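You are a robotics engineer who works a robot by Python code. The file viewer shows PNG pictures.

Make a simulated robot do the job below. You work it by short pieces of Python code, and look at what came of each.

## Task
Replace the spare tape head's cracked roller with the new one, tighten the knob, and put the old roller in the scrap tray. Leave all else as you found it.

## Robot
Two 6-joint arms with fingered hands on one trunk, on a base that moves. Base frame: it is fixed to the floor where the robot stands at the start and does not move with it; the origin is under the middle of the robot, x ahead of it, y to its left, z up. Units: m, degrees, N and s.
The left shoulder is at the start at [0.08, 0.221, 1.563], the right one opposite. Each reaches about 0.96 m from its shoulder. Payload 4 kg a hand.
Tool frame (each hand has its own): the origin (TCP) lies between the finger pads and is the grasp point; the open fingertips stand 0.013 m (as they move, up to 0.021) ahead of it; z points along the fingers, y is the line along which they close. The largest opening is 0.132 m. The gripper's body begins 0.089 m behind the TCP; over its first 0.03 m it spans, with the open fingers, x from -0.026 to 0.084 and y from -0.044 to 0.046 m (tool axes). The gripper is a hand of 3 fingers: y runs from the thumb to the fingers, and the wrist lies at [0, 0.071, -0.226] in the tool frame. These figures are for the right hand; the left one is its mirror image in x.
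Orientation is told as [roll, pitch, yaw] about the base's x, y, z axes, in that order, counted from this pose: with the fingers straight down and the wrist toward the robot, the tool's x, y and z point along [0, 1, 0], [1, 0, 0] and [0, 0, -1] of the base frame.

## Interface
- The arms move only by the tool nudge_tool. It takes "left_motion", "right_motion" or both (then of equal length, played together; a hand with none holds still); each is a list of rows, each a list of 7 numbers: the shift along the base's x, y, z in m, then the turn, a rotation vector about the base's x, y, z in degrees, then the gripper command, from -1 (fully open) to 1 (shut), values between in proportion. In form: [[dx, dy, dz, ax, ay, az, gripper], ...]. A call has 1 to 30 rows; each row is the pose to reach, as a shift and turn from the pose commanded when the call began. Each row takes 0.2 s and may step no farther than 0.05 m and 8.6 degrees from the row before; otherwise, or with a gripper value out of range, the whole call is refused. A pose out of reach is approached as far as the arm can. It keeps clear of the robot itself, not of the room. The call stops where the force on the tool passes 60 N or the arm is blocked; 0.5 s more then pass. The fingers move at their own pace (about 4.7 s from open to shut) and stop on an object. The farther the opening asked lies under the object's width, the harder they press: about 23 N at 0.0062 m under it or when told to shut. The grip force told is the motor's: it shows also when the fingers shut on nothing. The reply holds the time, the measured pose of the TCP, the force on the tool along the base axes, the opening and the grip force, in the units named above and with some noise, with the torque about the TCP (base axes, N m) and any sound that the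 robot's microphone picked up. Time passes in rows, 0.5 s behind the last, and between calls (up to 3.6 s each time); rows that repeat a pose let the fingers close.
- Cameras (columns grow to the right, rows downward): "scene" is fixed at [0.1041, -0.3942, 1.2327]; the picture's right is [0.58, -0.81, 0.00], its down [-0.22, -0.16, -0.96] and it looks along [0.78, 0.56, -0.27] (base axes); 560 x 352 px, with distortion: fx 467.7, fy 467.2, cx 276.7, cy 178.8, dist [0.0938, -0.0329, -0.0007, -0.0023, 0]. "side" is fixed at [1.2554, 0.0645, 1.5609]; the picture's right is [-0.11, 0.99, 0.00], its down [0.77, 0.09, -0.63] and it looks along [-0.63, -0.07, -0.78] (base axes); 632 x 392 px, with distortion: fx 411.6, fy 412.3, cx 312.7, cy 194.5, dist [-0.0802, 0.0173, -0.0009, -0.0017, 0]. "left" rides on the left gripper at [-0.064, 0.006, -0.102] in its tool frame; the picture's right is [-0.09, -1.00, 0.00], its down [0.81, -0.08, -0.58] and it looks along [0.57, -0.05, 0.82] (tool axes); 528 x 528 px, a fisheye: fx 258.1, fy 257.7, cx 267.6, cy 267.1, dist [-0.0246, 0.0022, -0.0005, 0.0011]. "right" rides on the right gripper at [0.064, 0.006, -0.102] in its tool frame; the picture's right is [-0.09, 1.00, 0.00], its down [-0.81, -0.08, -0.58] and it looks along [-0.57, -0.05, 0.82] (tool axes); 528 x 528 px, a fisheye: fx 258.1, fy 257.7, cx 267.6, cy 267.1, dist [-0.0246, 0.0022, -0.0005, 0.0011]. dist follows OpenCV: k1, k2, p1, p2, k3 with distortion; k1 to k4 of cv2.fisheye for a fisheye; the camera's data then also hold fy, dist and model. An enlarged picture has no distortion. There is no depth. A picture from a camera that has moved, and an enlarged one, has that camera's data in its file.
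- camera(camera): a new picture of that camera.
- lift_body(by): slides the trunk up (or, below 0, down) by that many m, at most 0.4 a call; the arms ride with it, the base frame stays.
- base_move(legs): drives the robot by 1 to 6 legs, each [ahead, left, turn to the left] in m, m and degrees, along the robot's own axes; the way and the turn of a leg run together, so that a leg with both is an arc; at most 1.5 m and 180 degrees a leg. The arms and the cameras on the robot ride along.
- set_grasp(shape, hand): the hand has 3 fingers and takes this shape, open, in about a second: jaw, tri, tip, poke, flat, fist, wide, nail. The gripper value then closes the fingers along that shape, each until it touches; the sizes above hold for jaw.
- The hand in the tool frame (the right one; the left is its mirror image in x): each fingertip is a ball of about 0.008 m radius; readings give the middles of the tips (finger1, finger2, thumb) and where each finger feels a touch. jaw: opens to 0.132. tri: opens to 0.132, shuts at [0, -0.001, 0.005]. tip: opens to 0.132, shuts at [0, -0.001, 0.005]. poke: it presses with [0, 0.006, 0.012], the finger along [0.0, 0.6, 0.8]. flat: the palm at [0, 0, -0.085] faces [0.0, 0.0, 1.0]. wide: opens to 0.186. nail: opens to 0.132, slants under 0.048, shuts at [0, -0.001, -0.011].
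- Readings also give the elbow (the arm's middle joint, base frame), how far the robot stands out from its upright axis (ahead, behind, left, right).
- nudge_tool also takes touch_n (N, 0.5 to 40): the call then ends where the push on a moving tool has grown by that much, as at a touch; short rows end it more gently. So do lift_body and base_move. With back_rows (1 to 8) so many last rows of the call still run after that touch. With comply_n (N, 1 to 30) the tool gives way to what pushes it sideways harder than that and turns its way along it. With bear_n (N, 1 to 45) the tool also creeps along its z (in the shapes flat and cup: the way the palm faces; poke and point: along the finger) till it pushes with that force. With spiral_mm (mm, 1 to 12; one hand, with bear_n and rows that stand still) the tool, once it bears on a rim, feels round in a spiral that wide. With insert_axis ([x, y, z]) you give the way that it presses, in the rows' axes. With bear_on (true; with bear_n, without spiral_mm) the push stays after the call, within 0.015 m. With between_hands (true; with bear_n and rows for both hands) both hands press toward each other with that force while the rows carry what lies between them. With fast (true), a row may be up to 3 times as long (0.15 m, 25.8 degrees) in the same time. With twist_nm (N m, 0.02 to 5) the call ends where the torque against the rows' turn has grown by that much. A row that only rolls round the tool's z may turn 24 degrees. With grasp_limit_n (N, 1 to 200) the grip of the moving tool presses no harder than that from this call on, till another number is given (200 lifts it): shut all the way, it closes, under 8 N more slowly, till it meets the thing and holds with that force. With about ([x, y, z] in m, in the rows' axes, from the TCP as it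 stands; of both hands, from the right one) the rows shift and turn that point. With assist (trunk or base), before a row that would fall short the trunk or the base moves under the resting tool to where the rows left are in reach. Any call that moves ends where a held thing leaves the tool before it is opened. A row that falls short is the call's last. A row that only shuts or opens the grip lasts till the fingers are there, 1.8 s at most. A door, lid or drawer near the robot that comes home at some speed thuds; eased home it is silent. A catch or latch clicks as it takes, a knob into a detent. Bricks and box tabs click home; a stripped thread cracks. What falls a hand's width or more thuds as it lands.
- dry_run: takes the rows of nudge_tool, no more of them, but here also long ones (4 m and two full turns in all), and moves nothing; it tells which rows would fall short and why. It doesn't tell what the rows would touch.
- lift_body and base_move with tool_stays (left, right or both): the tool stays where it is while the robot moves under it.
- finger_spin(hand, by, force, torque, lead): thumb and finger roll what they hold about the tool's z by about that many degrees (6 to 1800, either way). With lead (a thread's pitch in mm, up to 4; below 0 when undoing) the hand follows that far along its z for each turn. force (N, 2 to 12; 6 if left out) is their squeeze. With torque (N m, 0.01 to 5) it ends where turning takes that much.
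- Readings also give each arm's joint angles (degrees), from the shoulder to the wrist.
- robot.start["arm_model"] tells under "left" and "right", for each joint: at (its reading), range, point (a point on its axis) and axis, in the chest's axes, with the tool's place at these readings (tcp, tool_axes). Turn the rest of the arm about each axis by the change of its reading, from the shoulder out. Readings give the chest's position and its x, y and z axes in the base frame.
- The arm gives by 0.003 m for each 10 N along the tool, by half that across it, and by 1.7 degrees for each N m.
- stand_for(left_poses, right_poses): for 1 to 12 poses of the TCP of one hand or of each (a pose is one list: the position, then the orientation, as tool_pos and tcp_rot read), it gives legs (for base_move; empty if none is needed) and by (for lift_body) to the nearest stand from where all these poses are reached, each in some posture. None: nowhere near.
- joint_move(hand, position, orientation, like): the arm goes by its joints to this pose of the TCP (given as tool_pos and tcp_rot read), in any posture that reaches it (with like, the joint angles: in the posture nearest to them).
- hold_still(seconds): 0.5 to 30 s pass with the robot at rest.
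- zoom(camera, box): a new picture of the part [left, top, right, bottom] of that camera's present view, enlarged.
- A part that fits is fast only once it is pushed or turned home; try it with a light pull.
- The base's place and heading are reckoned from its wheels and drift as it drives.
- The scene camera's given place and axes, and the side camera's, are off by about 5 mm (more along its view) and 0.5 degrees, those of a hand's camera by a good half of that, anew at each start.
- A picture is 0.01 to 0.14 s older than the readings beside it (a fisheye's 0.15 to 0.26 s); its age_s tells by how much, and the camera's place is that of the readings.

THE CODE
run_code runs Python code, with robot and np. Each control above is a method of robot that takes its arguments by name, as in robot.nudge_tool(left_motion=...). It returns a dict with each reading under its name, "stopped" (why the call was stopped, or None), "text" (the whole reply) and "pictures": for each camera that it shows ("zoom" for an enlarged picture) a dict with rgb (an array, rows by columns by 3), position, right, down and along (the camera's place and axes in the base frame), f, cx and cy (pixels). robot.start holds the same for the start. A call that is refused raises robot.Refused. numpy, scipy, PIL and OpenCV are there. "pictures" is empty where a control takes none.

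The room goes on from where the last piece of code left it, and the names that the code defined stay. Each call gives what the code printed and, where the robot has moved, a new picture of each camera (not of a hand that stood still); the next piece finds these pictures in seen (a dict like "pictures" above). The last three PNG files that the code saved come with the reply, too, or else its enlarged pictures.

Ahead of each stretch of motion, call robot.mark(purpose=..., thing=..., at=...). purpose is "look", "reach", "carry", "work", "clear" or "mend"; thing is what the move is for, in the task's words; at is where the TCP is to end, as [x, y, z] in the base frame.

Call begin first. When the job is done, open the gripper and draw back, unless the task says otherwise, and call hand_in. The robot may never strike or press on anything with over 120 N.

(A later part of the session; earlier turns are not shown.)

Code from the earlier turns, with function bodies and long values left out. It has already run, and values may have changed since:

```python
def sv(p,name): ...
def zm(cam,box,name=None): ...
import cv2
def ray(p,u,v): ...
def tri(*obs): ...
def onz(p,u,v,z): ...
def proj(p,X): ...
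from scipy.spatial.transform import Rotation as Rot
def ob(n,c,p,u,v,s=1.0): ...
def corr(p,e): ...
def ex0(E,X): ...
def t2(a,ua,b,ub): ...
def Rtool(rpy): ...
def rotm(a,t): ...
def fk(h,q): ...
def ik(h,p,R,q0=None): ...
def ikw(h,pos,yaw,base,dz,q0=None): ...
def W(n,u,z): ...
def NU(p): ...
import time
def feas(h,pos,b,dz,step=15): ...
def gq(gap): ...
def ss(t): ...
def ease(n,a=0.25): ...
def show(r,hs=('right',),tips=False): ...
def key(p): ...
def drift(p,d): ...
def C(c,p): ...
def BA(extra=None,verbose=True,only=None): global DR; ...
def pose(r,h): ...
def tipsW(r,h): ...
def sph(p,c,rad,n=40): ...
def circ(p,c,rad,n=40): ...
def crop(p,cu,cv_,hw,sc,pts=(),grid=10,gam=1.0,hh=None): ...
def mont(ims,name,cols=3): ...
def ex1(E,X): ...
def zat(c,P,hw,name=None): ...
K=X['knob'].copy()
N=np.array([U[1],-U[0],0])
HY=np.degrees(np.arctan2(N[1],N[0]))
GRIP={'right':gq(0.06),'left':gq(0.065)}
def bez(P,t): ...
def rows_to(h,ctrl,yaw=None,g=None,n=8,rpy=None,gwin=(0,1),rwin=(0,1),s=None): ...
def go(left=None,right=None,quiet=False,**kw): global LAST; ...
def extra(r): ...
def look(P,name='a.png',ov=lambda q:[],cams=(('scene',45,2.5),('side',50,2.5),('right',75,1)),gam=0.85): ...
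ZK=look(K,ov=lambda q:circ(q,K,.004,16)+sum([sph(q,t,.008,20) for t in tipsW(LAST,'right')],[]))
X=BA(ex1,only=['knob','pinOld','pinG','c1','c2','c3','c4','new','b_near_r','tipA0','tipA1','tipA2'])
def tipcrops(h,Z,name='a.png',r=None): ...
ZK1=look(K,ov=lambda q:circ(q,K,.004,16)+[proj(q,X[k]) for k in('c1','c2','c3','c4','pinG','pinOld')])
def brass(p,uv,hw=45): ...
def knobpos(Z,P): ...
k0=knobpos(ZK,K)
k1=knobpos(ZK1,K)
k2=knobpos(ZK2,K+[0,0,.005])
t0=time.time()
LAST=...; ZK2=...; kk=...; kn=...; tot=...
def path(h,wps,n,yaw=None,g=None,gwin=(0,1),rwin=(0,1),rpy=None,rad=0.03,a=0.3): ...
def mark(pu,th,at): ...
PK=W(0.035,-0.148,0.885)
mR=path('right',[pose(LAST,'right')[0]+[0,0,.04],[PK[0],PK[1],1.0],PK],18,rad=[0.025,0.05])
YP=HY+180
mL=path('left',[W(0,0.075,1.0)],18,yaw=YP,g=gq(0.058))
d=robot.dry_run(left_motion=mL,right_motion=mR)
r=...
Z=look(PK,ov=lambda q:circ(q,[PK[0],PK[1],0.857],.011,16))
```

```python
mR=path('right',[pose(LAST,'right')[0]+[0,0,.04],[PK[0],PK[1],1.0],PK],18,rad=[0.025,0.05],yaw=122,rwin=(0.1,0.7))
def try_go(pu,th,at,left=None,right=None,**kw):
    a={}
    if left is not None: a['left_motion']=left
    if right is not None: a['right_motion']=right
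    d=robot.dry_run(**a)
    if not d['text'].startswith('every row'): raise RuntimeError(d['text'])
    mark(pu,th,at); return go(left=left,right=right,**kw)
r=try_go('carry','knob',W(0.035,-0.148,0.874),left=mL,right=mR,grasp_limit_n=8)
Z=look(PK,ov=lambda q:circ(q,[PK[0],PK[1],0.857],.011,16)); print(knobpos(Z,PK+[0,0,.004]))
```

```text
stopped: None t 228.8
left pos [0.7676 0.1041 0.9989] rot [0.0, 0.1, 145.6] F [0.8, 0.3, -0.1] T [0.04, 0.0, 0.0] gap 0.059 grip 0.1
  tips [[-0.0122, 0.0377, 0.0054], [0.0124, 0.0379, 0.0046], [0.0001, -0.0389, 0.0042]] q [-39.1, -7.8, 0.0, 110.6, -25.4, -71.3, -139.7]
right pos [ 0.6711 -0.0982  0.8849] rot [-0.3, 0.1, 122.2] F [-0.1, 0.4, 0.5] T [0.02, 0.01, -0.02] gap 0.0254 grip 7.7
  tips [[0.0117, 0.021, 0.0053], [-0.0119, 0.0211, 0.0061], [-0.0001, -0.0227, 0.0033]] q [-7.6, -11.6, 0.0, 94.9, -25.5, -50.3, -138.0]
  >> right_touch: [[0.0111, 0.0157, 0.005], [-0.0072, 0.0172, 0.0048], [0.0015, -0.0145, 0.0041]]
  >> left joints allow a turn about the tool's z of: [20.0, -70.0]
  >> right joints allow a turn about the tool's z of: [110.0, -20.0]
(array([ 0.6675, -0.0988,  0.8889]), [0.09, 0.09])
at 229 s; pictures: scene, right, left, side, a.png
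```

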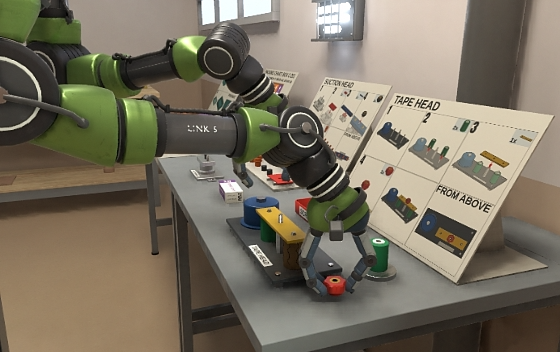

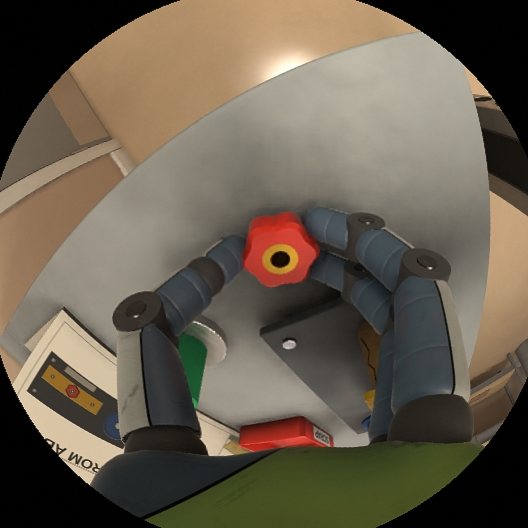

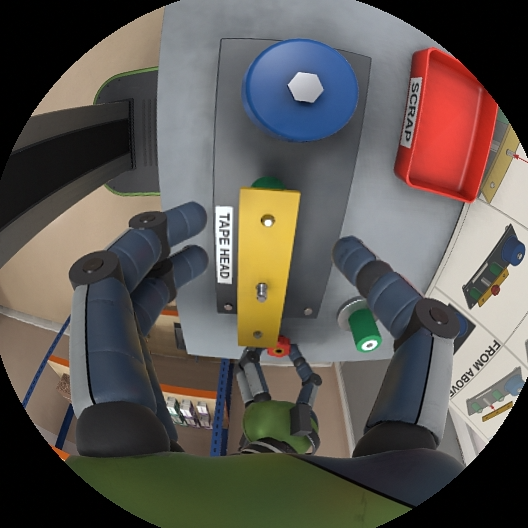

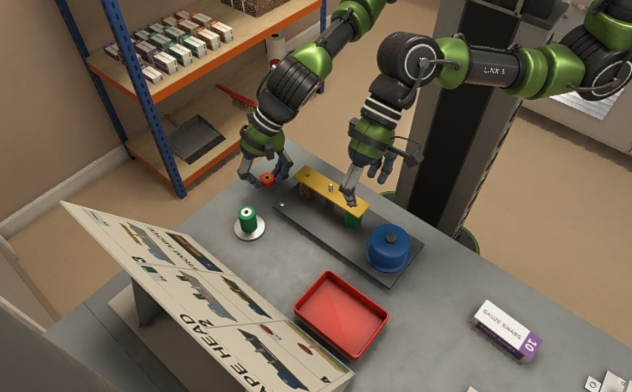

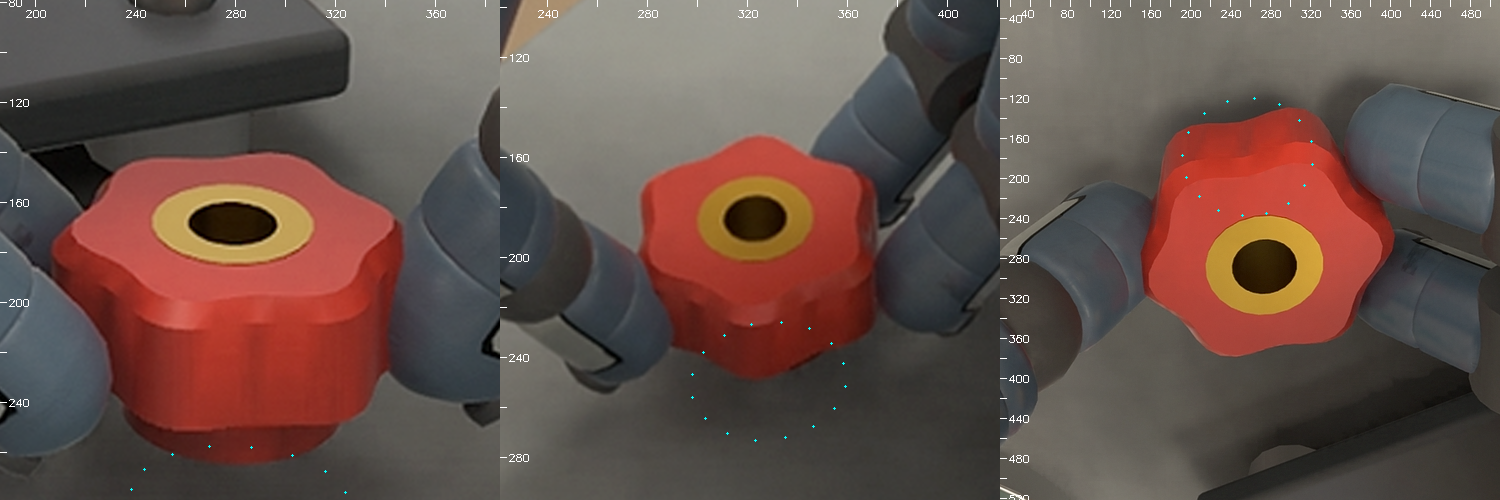

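```python
rD=LAST
r=go(right=[[0,0,-0.002*i,0,0,0,1] for i in range(1,9)],touch_n=2)
Z=look(PK-[0,0,.01],ov=lambda q:[]); kP=knobpos(Z,PK-[0,0,.007]); print(kP)
L4=zm('left',[160,170,380,360],'b.png'); L5=zm('left',[270,50,345,125])
ST=np.array([0.7253,0.0427,0.947]); ZS={c:zat(c,ST,hw) for c,hw in(('scene',45),('side',50))}
ims=[]; X['stud']=ST
for n,c,p in [('pinOld','left',L4),('c1','left',L4),('c2','left',L4),('screw','left',L4),('screw2','left',L4),('pinG','left',L4),('c3','left',L4),('c4','left',L4),('hex','left',L5),('new','left',L4),('stud','left',L4),('stud','scene',ZS['scene']),('stud','side',ZS['side'])]:
    uv=proj(C(c,p),X[n]); print(n,uv.round(1)); ims.append(crop(p,*uv,30,5,[uv]))
q=C('left',L4)
for t in tipsW(LAST,'left'):
    uv=proj(q,t); print(uv); ims.append(crop(L4,*uv,60,2.5,sph(q,t,.0084)+[uv],gam=0.7))
mont(ims,'c.png',4)
```

```text
stopped: stopped in row 7 (right hand): the force on the tool changed by as much as was asked; the commanded pose now lies on the row's line, as far along as the tool got t 230.8
right pos [ 0.6699 -0.0981  0.8744] rot [-0.3, 0.1, 122.2] F [-0.3, 0.2, -0.1] T [0.0, 0.02, -0.01] gap 0.0255 grip 8.1
  tips [[0.0117, 0.021, 0.0053], [-0.0119, 0.0211, 0.0061], [-0.0001, -0.0227, 0.0033]] q [-7.7, -11.2, 0.0, 93.0, -26.1, -49.0, -137.2]
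  >> right_touch: [[0.0106, 0.0148, 0.0046], [-0.0067, 0.0171, 0.0056], [0.0015, -0.0154, 0.0042]]
  >> right joints allow a turn about the tool's z of: [120.0, -20.0]
  >> stopped in row 7 (right hand): the force on the tool changed by as much as was asked; the commanded pose now lies on the row's line, as far along as the tool got
(array([ 0.6675, -0.0985,  0.8794]), [0.1, 0.1])
pinOld [235.9 420.4]
c1 [190.8 439.9]
c2 [274.6 445. ]
screw [345.5 366.2]
screw2 [173.8 354.5]
pinG [261.4 171.8]
c3 [202.4  92.6]
c4 [333.5 103.5]
hex [241.1 306.6]
new [495.1 452.5]
stud [246.1 333. ]
stud [283.2 178.8]
stud [320.7 196.3]
[ 93.4612 156.5581]
[100.6298 258.6444]
[446.4419 239.6803]
at 231 s; pictures: scene, right, side, a.png, b.png, c.png
```

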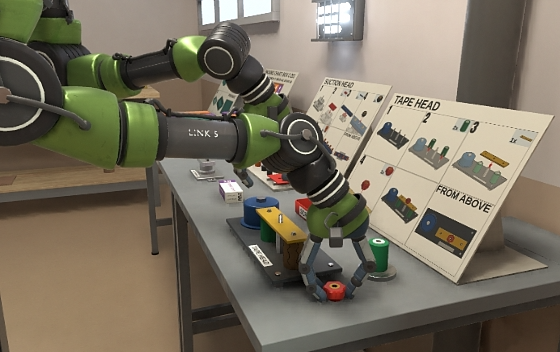

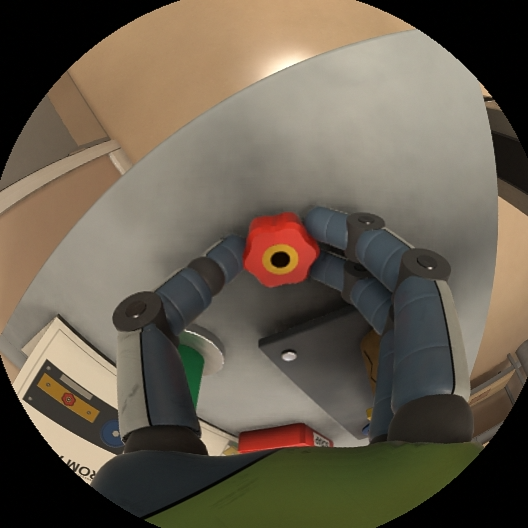

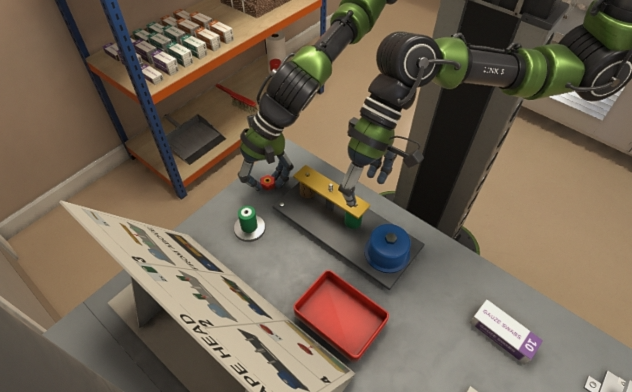

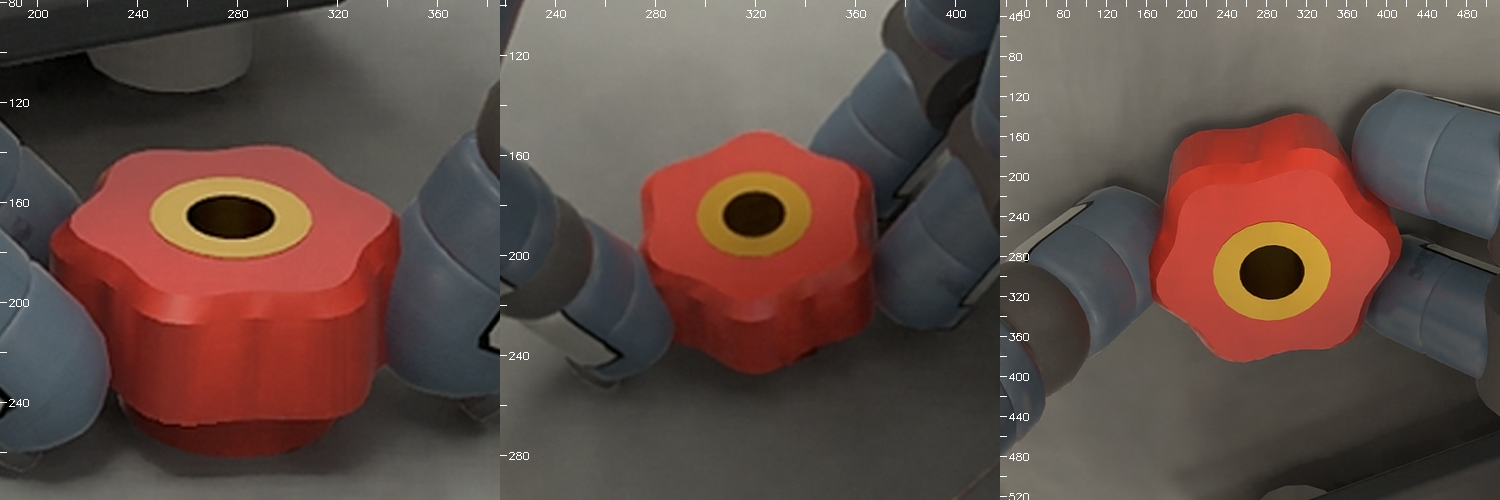

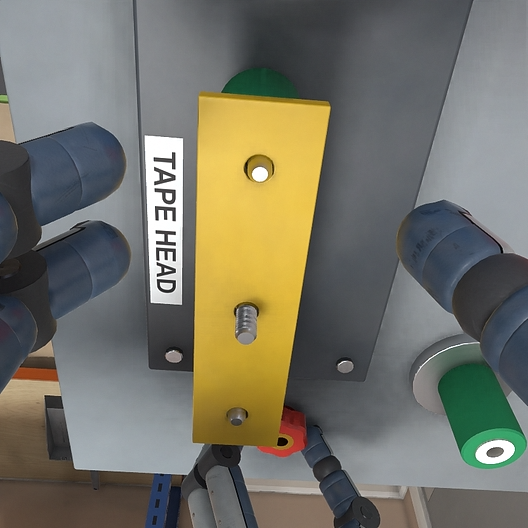

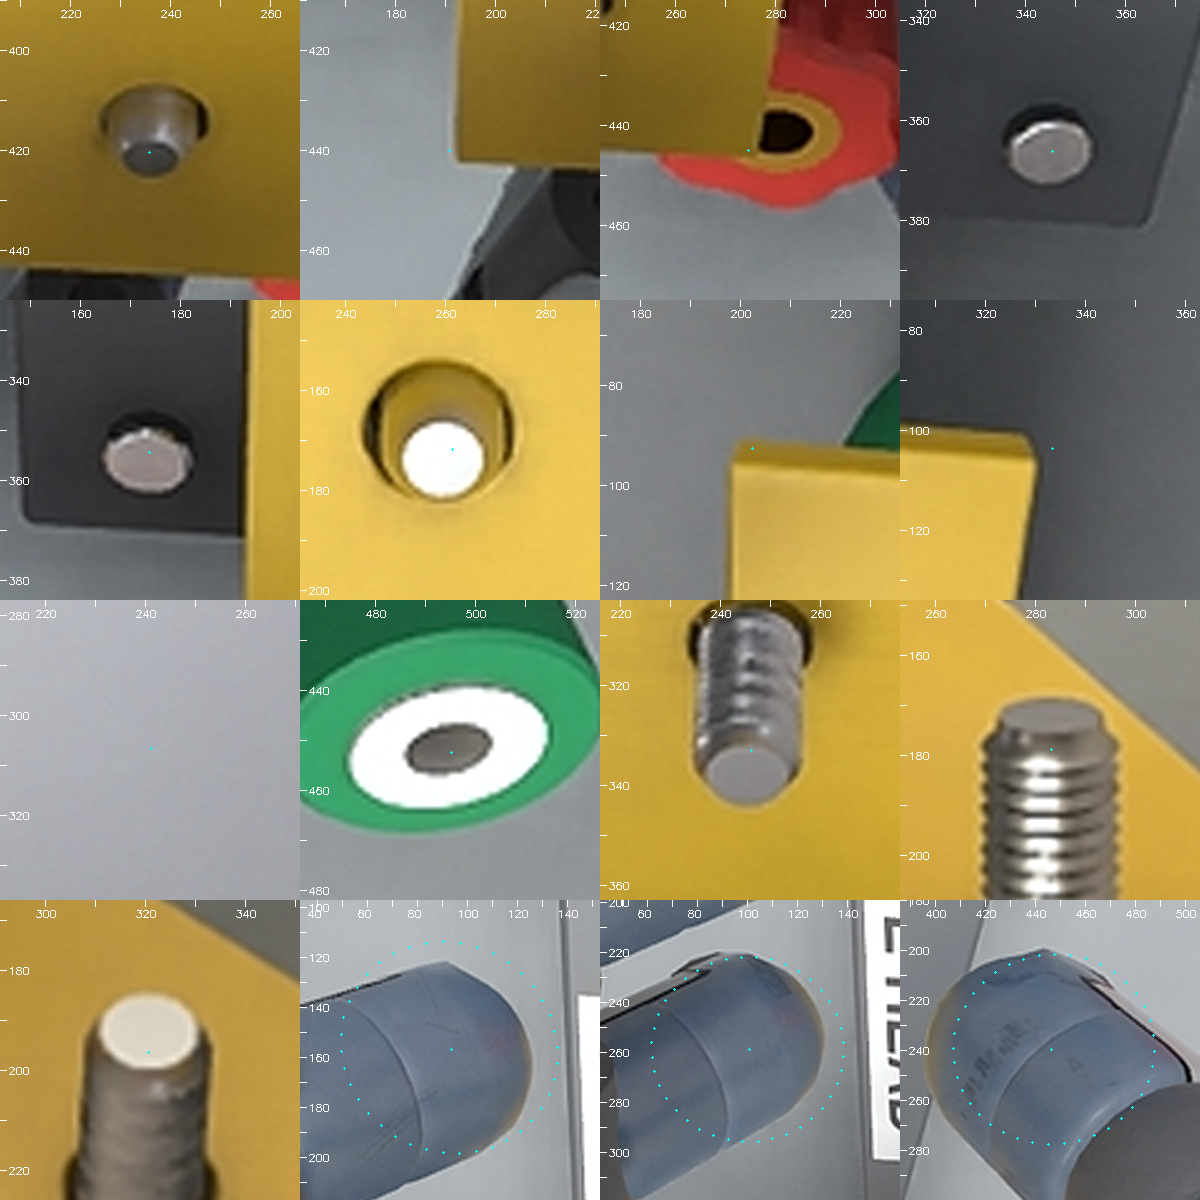

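```python
ST,e=tri((C('scene',ZS['scene']),283,172.3),(C('side',ZS['side']),320.8,192),(C('left',L4),245.5,338)); print('stud',ST,e)
rPK=LAST
mark('clear','knob',W(0.04,-0.185,0.985))
r=go(right=[[0,0,0,0,0,0,gq(0.046)]],quiet=True); show(r)
mR=path('right',[pose(LAST,'right')[0]+[0,0,.05],W(0.04,-0.185,0.985)],10,yaw=118)
PG=np.array([ST[0],ST[1],0.936])+0.0015*N
mL=path('left',[PG+[0,0,.055],PG],10,yaw=YP+0.3,g=gq(0.054),rad=0.04)
r=try_go('reach','plate',PG,left=mL,right=mR)
PC=np.array([ST[0],ST[1],0.9312])
ZP=look(PC,ov=lambda q:sum([sph(q,t,.0084,20) for t in tipsW(LAST,'left')],[]),cams=(('scene',45,1.5),('side',50,1.5),('left',100,1),('right',45,1)))
Z=look(kP[0],name='b.png',cams=(('scene',45,2.5),('side',50,2.5))); kP=knobpos(Z,kP[0]); print(kP)
tipcrops('left',ZP,'c.png')
```

```text
stud [0.7251 0.0426 0.9491] [0.04, 0.22, 0.23]
stopped: None t 231.9
right pos [ 0.6697 -0.098   0.8744] rot [-0.3, 0.1, 122.2] F [0.8, 1.4, 0.0] T [0.03, -0.05, 0.0] gap 0.0451 grip 0.1
stopped: None t 234.9
left pos [0.7261 0.0411 0.9345] rot [-0.1, 0.1, 146.1] F [0.7, -0.4, 0.1] T [0.03, 0.0, -0.04] gap 0.0537 grip 0.2
  tips [[-0.0117, 0.0344, 0.0056], [0.0119, 0.035, 0.0069], [-0.0007, -0.0361, 0.0046]] q [-47.8, 0.1, 0.0, 91.9, -31.7, -66.3, -125.7]
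right pos [ 0.6535 -0.1341  0.9873] rot [0.0, 0.1, 118.2] F [-0.4, -0.2, -0.3] T [0.01, -0.01, 0.04] gap 0.0452 grip 0.1
  tips [[0.0119, 0.031, 0.0065], [-0.0126, 0.0309, 0.005], [0.0009, -0.0318, 0.0038]] q [-1.4, -11.8, 0.0, 112.2, -20.2, -65.3, -148.3]
  >> left joints allow a turn about the tool's z of: [30.0, -80.0]
  >> right joints allow a turn about the tool's z of: [80.0, -10.0]
(array([ 0.667 , -0.0986,  0.8792]), [0.1, 0.1])
scene [161.8 187.9]; scene [187.5 222.1]; scene [404.7 165.4]; side [408.2 157.6]; side [351. 124.]; side [243.5 271.5]; left [ 97.6 208.8]; left [102.7 307.1]; left [443.9 288.3]; right [361.2 201.2]; right [340.7 140.9]; right [ 72.3 275.4];
at 235 s; pictures: scene, right, left, side, a.png, b.png, c.png
```

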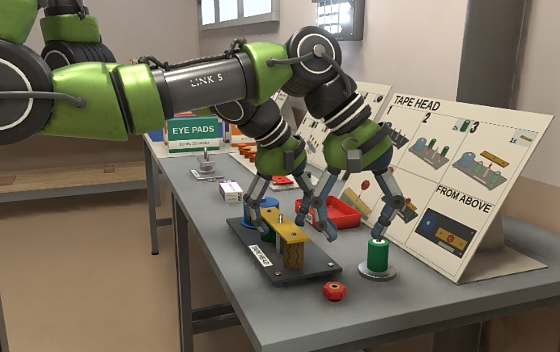

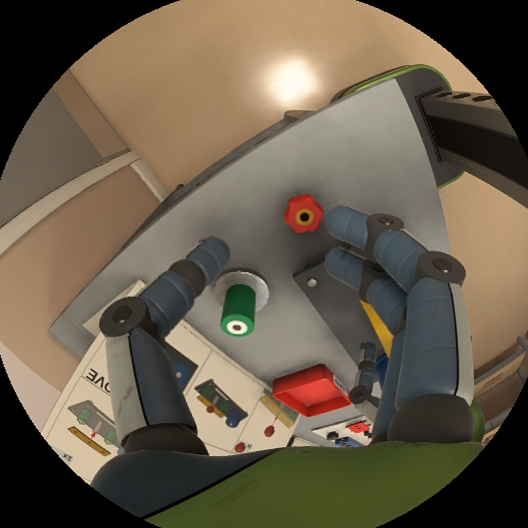

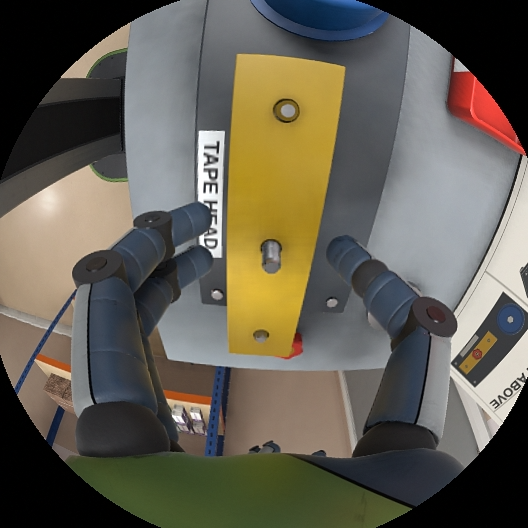

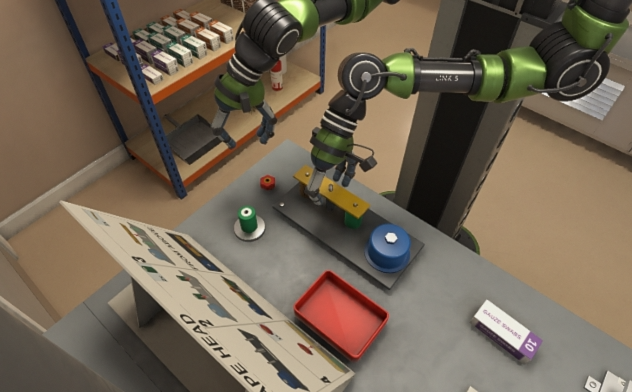

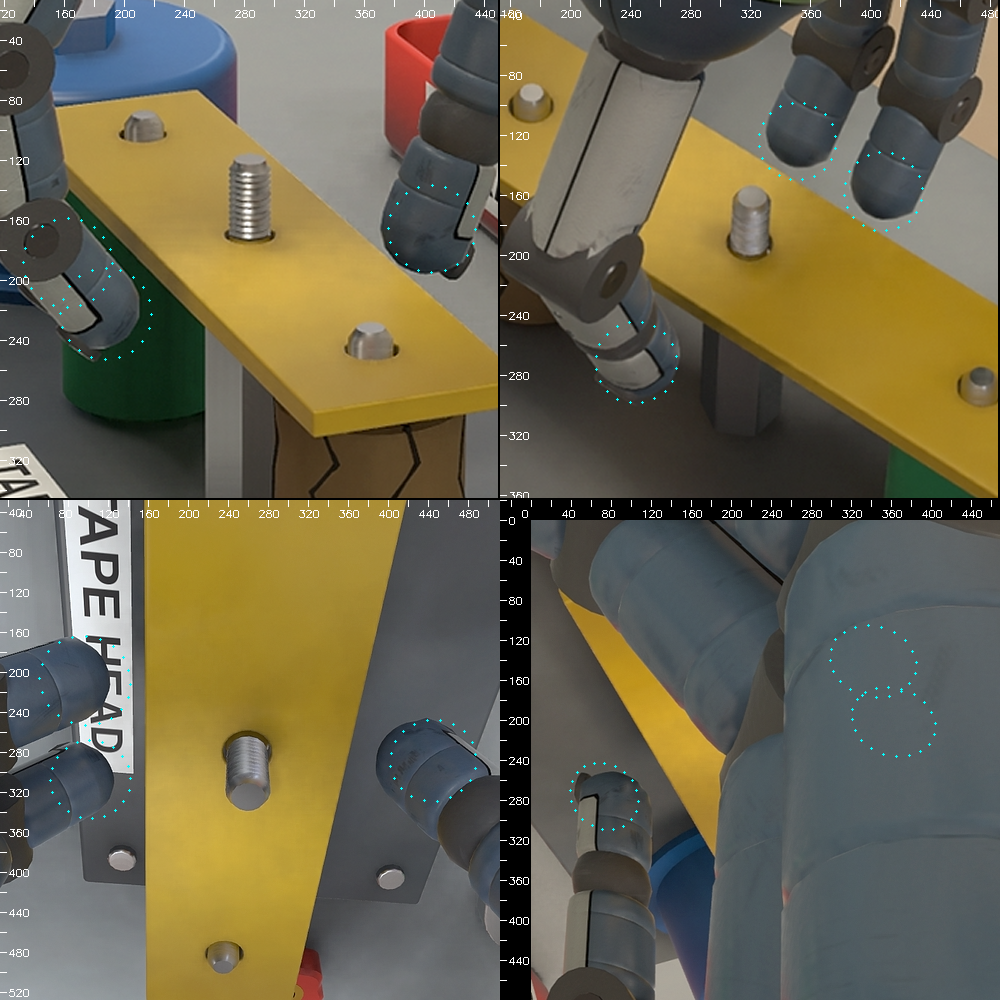

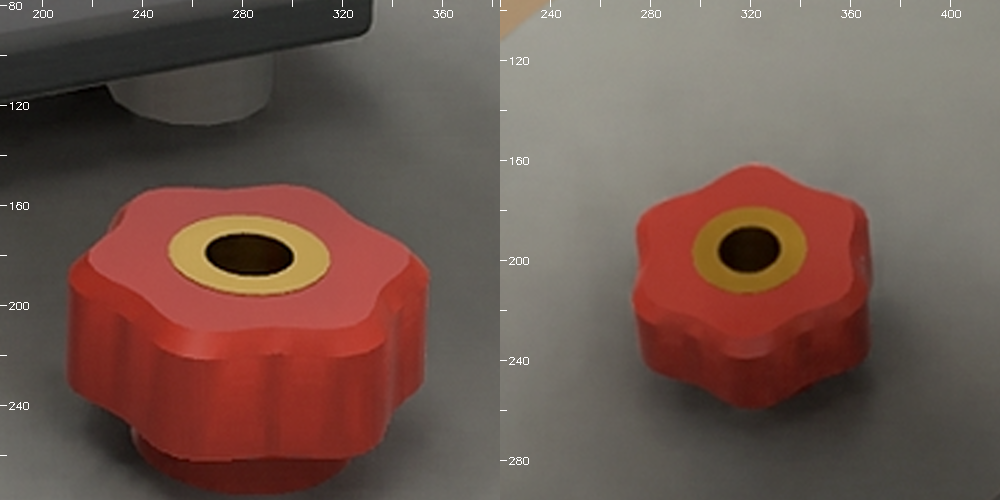

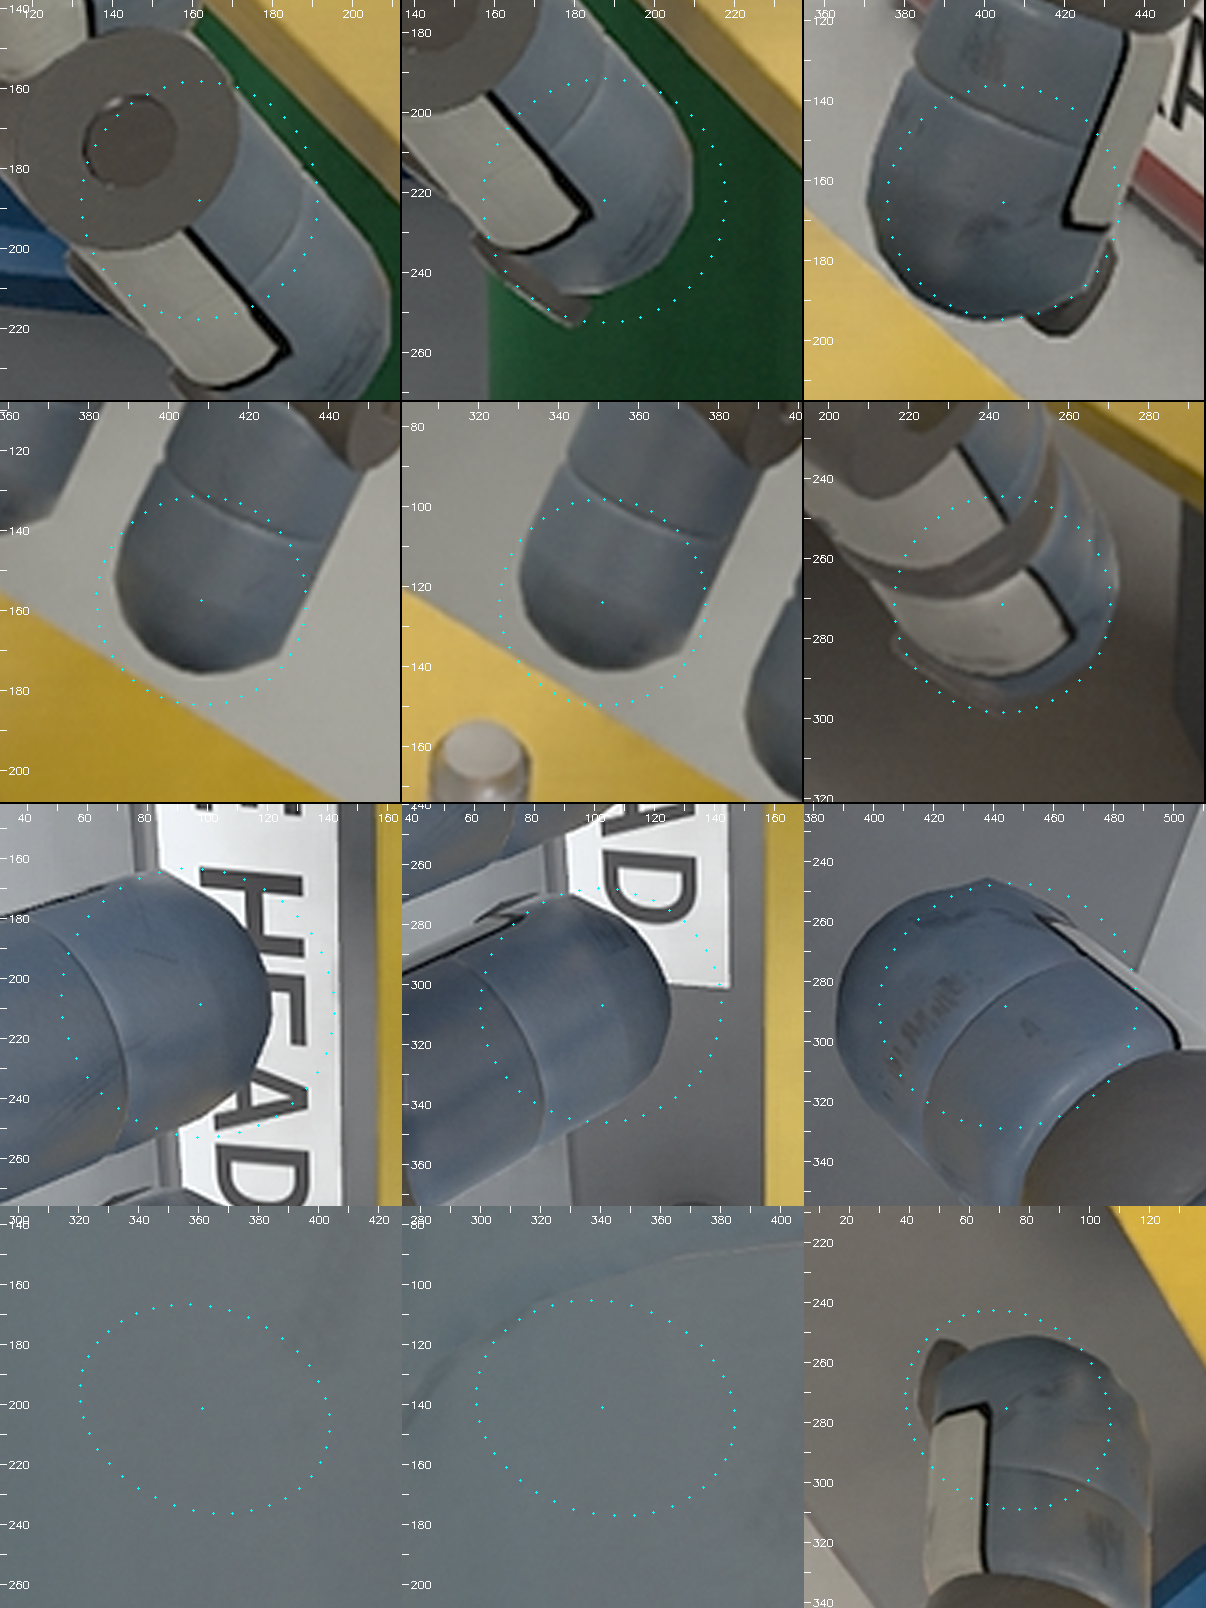

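```python
f2,e1=t2(ZP['scene'],(180,215),ZP['side'],(355,116)); th,e2=t2(ZP['scene'],(401,165),ZP['side'],(245,267.5))
print(NU(f2),e1,NU(th),e2,NU(ST))
dn=NU(ST)[0]-((NU(f2)[0]+.008)+(NU(th)[0]-.009))/2; dz=0.9308-(f2[2]+th[2])/2; print(dn,dz)
assert abs(dn)<.003 and abs(dz)<.003
d=dn*N+[0,0,dz]
r=go(left=[[*d,0,0,0,gq(0.049)],[*d,0,0,0,1],[*d,0,0,0,1],[*d,0,0,0,1]],grasp_limit_n=12)
rPG=r
ZP1=look(PC,ov=lambda q:[proj(q,X[k]) for k in('c1','c2','c3','c4','pinG','pinOld')],cams=(('scene',45,1.5),('side',50,1.2),('left',100,1)))
LG={'G':zm('left',[243,67,331,155],'b.png'),'O':zm('left',[217,292,305,380]),'full':robot.camera(camera='left')['pictures']['left']}
```

```text
[-0.0349 -0.0126  0.9298] [0.12, 0.12] [0.0368 0.     0.9304] [0.06, 0.06] [0.0003 0.0001 0.9491]
-0.00011627108782349548 0.0006809647176065914
stopped: None t 236.8
left pos [0.7261 0.0411 0.9349] rot [-0.1, 0.1, 146.1] F [0.2, -0.2, 0.4] T [0.0, 0.02, 0.04] gap 0.0368 grip 11.9
  tips [[-0.0118, 0.0261, 0.0051], [0.0123, 0.0265, 0.0048], [-0.0005, -0.0259, 0.003]] q [-47.8, 0.1, 0.0, 92.0, -31.7, -66.4, -125.7]
  >> left_mean force: [-0.38, -0.1, -0.12]
  >> left_touch: [[-0.0123, 0.0196, 0.0051], [0.0121, 0.0203, 0.005], [-0.0008, -0.0205, 0.0034]]
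  >> right_mean force: [-0.11, -0.08, -0.11]
  >> left joints allow a turn about the tool's z of: [30.0, -80.0]
at 237 s; pictures: scene, left, side, a.png, b.png
```

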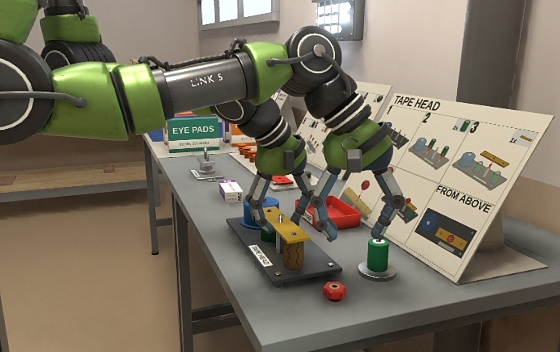

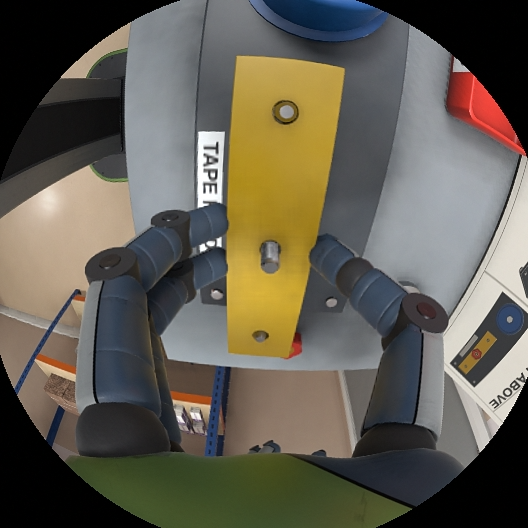

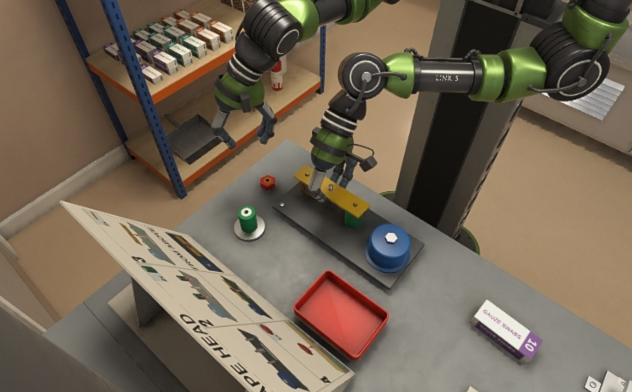

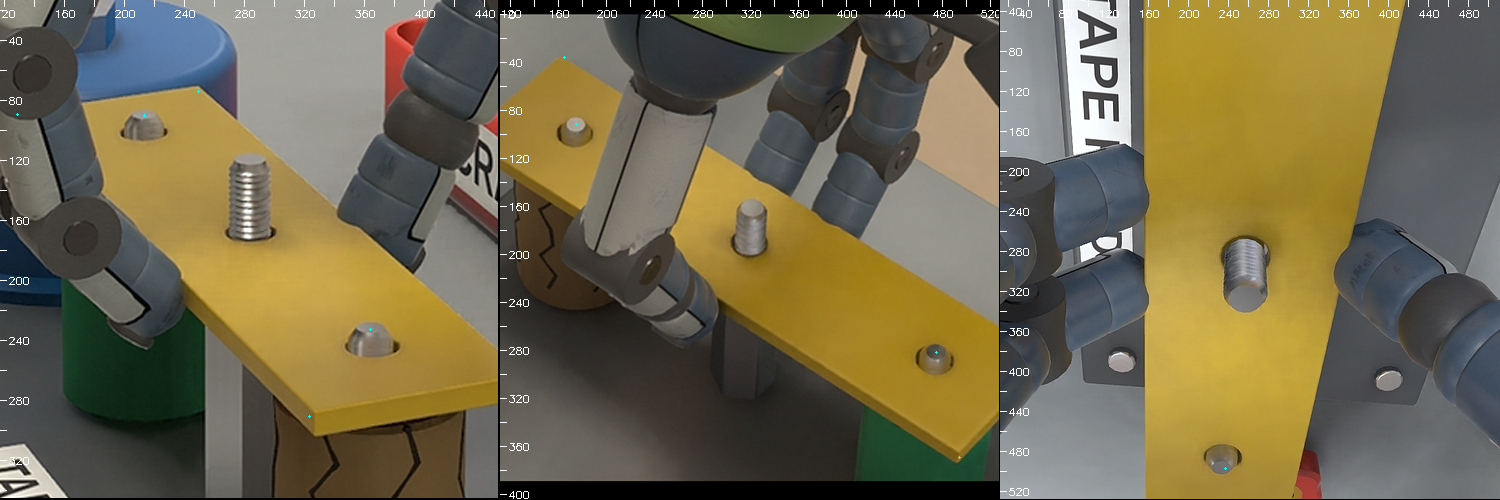

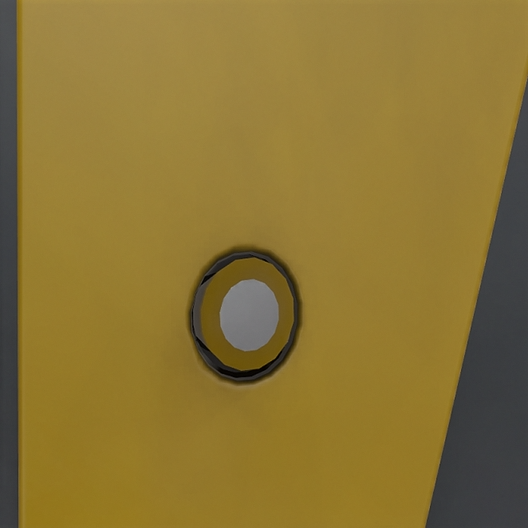

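```python
PP=W(-0.03,0.31,0.99)
mark('carry','plate',PP)
up=[[0,0,z,0,0,0,1] for z in (0.003,0.007,0.012,0.017,0.022,0.026)]
r=go(left=up,touch_n=5)
assert not r['stopped']
rPU=r; LU=robot.camera(camera='left')['pictures']['left']
ZP2=look(PC+[0,0,.02],cams=(('scene',45,1.2),('side',50,1.1),('left',100,1)))
mLout=path('left',[pose(LAST,'left')[0]+[0,0,.03],PP],14,yaw=YP+28)
OLDP=np.array([X['pinOld'][0],X['pinOld'][1],0.915])
YR=116.0; tyR=Rtool([0,0,YR])[:,1]
tO=OLDP-0.001*tyR+[0.0012,0,0]
mR=[[0,0,0,0,0,0,GRIP['right']]]*3+path('right',[tO+[0,0,.07],tO],11,yaw=YR,g=gq(0.046),rad=0.035)
r=try_go('carry','plate',PP,left=mLout,right=mR)
ZO=look(OLDP,name='b.png',ov=lambda q:circ(q,OLDP+[0,0,.012],.015)+circ(q,[*OLDP[:2],.877],.015)+[proj(q,X['pinOld'])],cams=(('scene',45,1.5),('side',50,1.5),('right',100,1)))
tipcrops('right',ZO,'c.png')
```

```text
stopped: None t 238.5
left pos [0.7266 0.0426 0.9641] rot [-0.2, 0.1, 146.1] F [-0.6, -0.3, -0.5] T [0.02, 0.02, -0.01] gap 0.0371 grip 11.8
  tips [[-0.0118, 0.0261, 0.0051], [0.0123, 0.0265, 0.0048], [-0.0005, -0.0259, 0.003]] q [-47.7, -0.1, 0.0, 96.7, -30.8, -70.2, -128.2]
  >> left_touch: [[-0.0115, 0.0191, 0.0053], [0.012, 0.0198, 0.0054], [-0.0003, -0.0203, 0.0028]]
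  >> left joints allow a turn about the tool's z of: [30.0, -70.0]
stopped: None t 242.6
left pos [0.8755 0.3153 0.9884] rot [0.2, 0.0, 173.3] F [0.5, 0.9, -0.2] T [-0.01, -0.01, -0.03] gap 0.0357 grip 12.4
  tips [[-0.0115, 0.0248, 0.0046], [0.0124, 0.0248, 0.0048], [-0.0001, -0.0266, 0.004]] q [-1.2, -22.6, 0.0, 121.1, -20.0, -63.4, -147.9]
right pos [ 0.6908 -0.0075  0.9153] rot [0.2, -0.1, 115.6] F [0.0, 0.3, 0.0] T [0.0, 0.0, -0.01] gap 0.0452 grip 0.0
  tips [[0.0119, 0.031, 0.0065], [-0.0126, 0.0309, 0.005], [0.0009, -0.0318, 0.0038]] q [-26.8, -12.1, 0.0, 100.4, -35.5, -68.3, -115.5]
  >> left_touch: [[-0.0122, 0.02, 0.0046], [0.0122, 0.0204, 0.0044], [0.0001, -0.02, 0.0038]]
  >> left joints allow a turn about the tool's z of: [10.0, -80.0]
  >> right joints allow a turn about the tool's z of: [70.0, -40.0]
scene [162.1 210.5]; scene [177.9 169.2]; scene [399.4 201.3]; side [393.6 162.4]; side [419.2 211.6]; side [226.7 229.3]; right [411.1 188.2]; right [403.  296.5]; right [100.9 268.8];
at 243 s; pictures: scene, right, left, side, a.png, b.png, c.png
```

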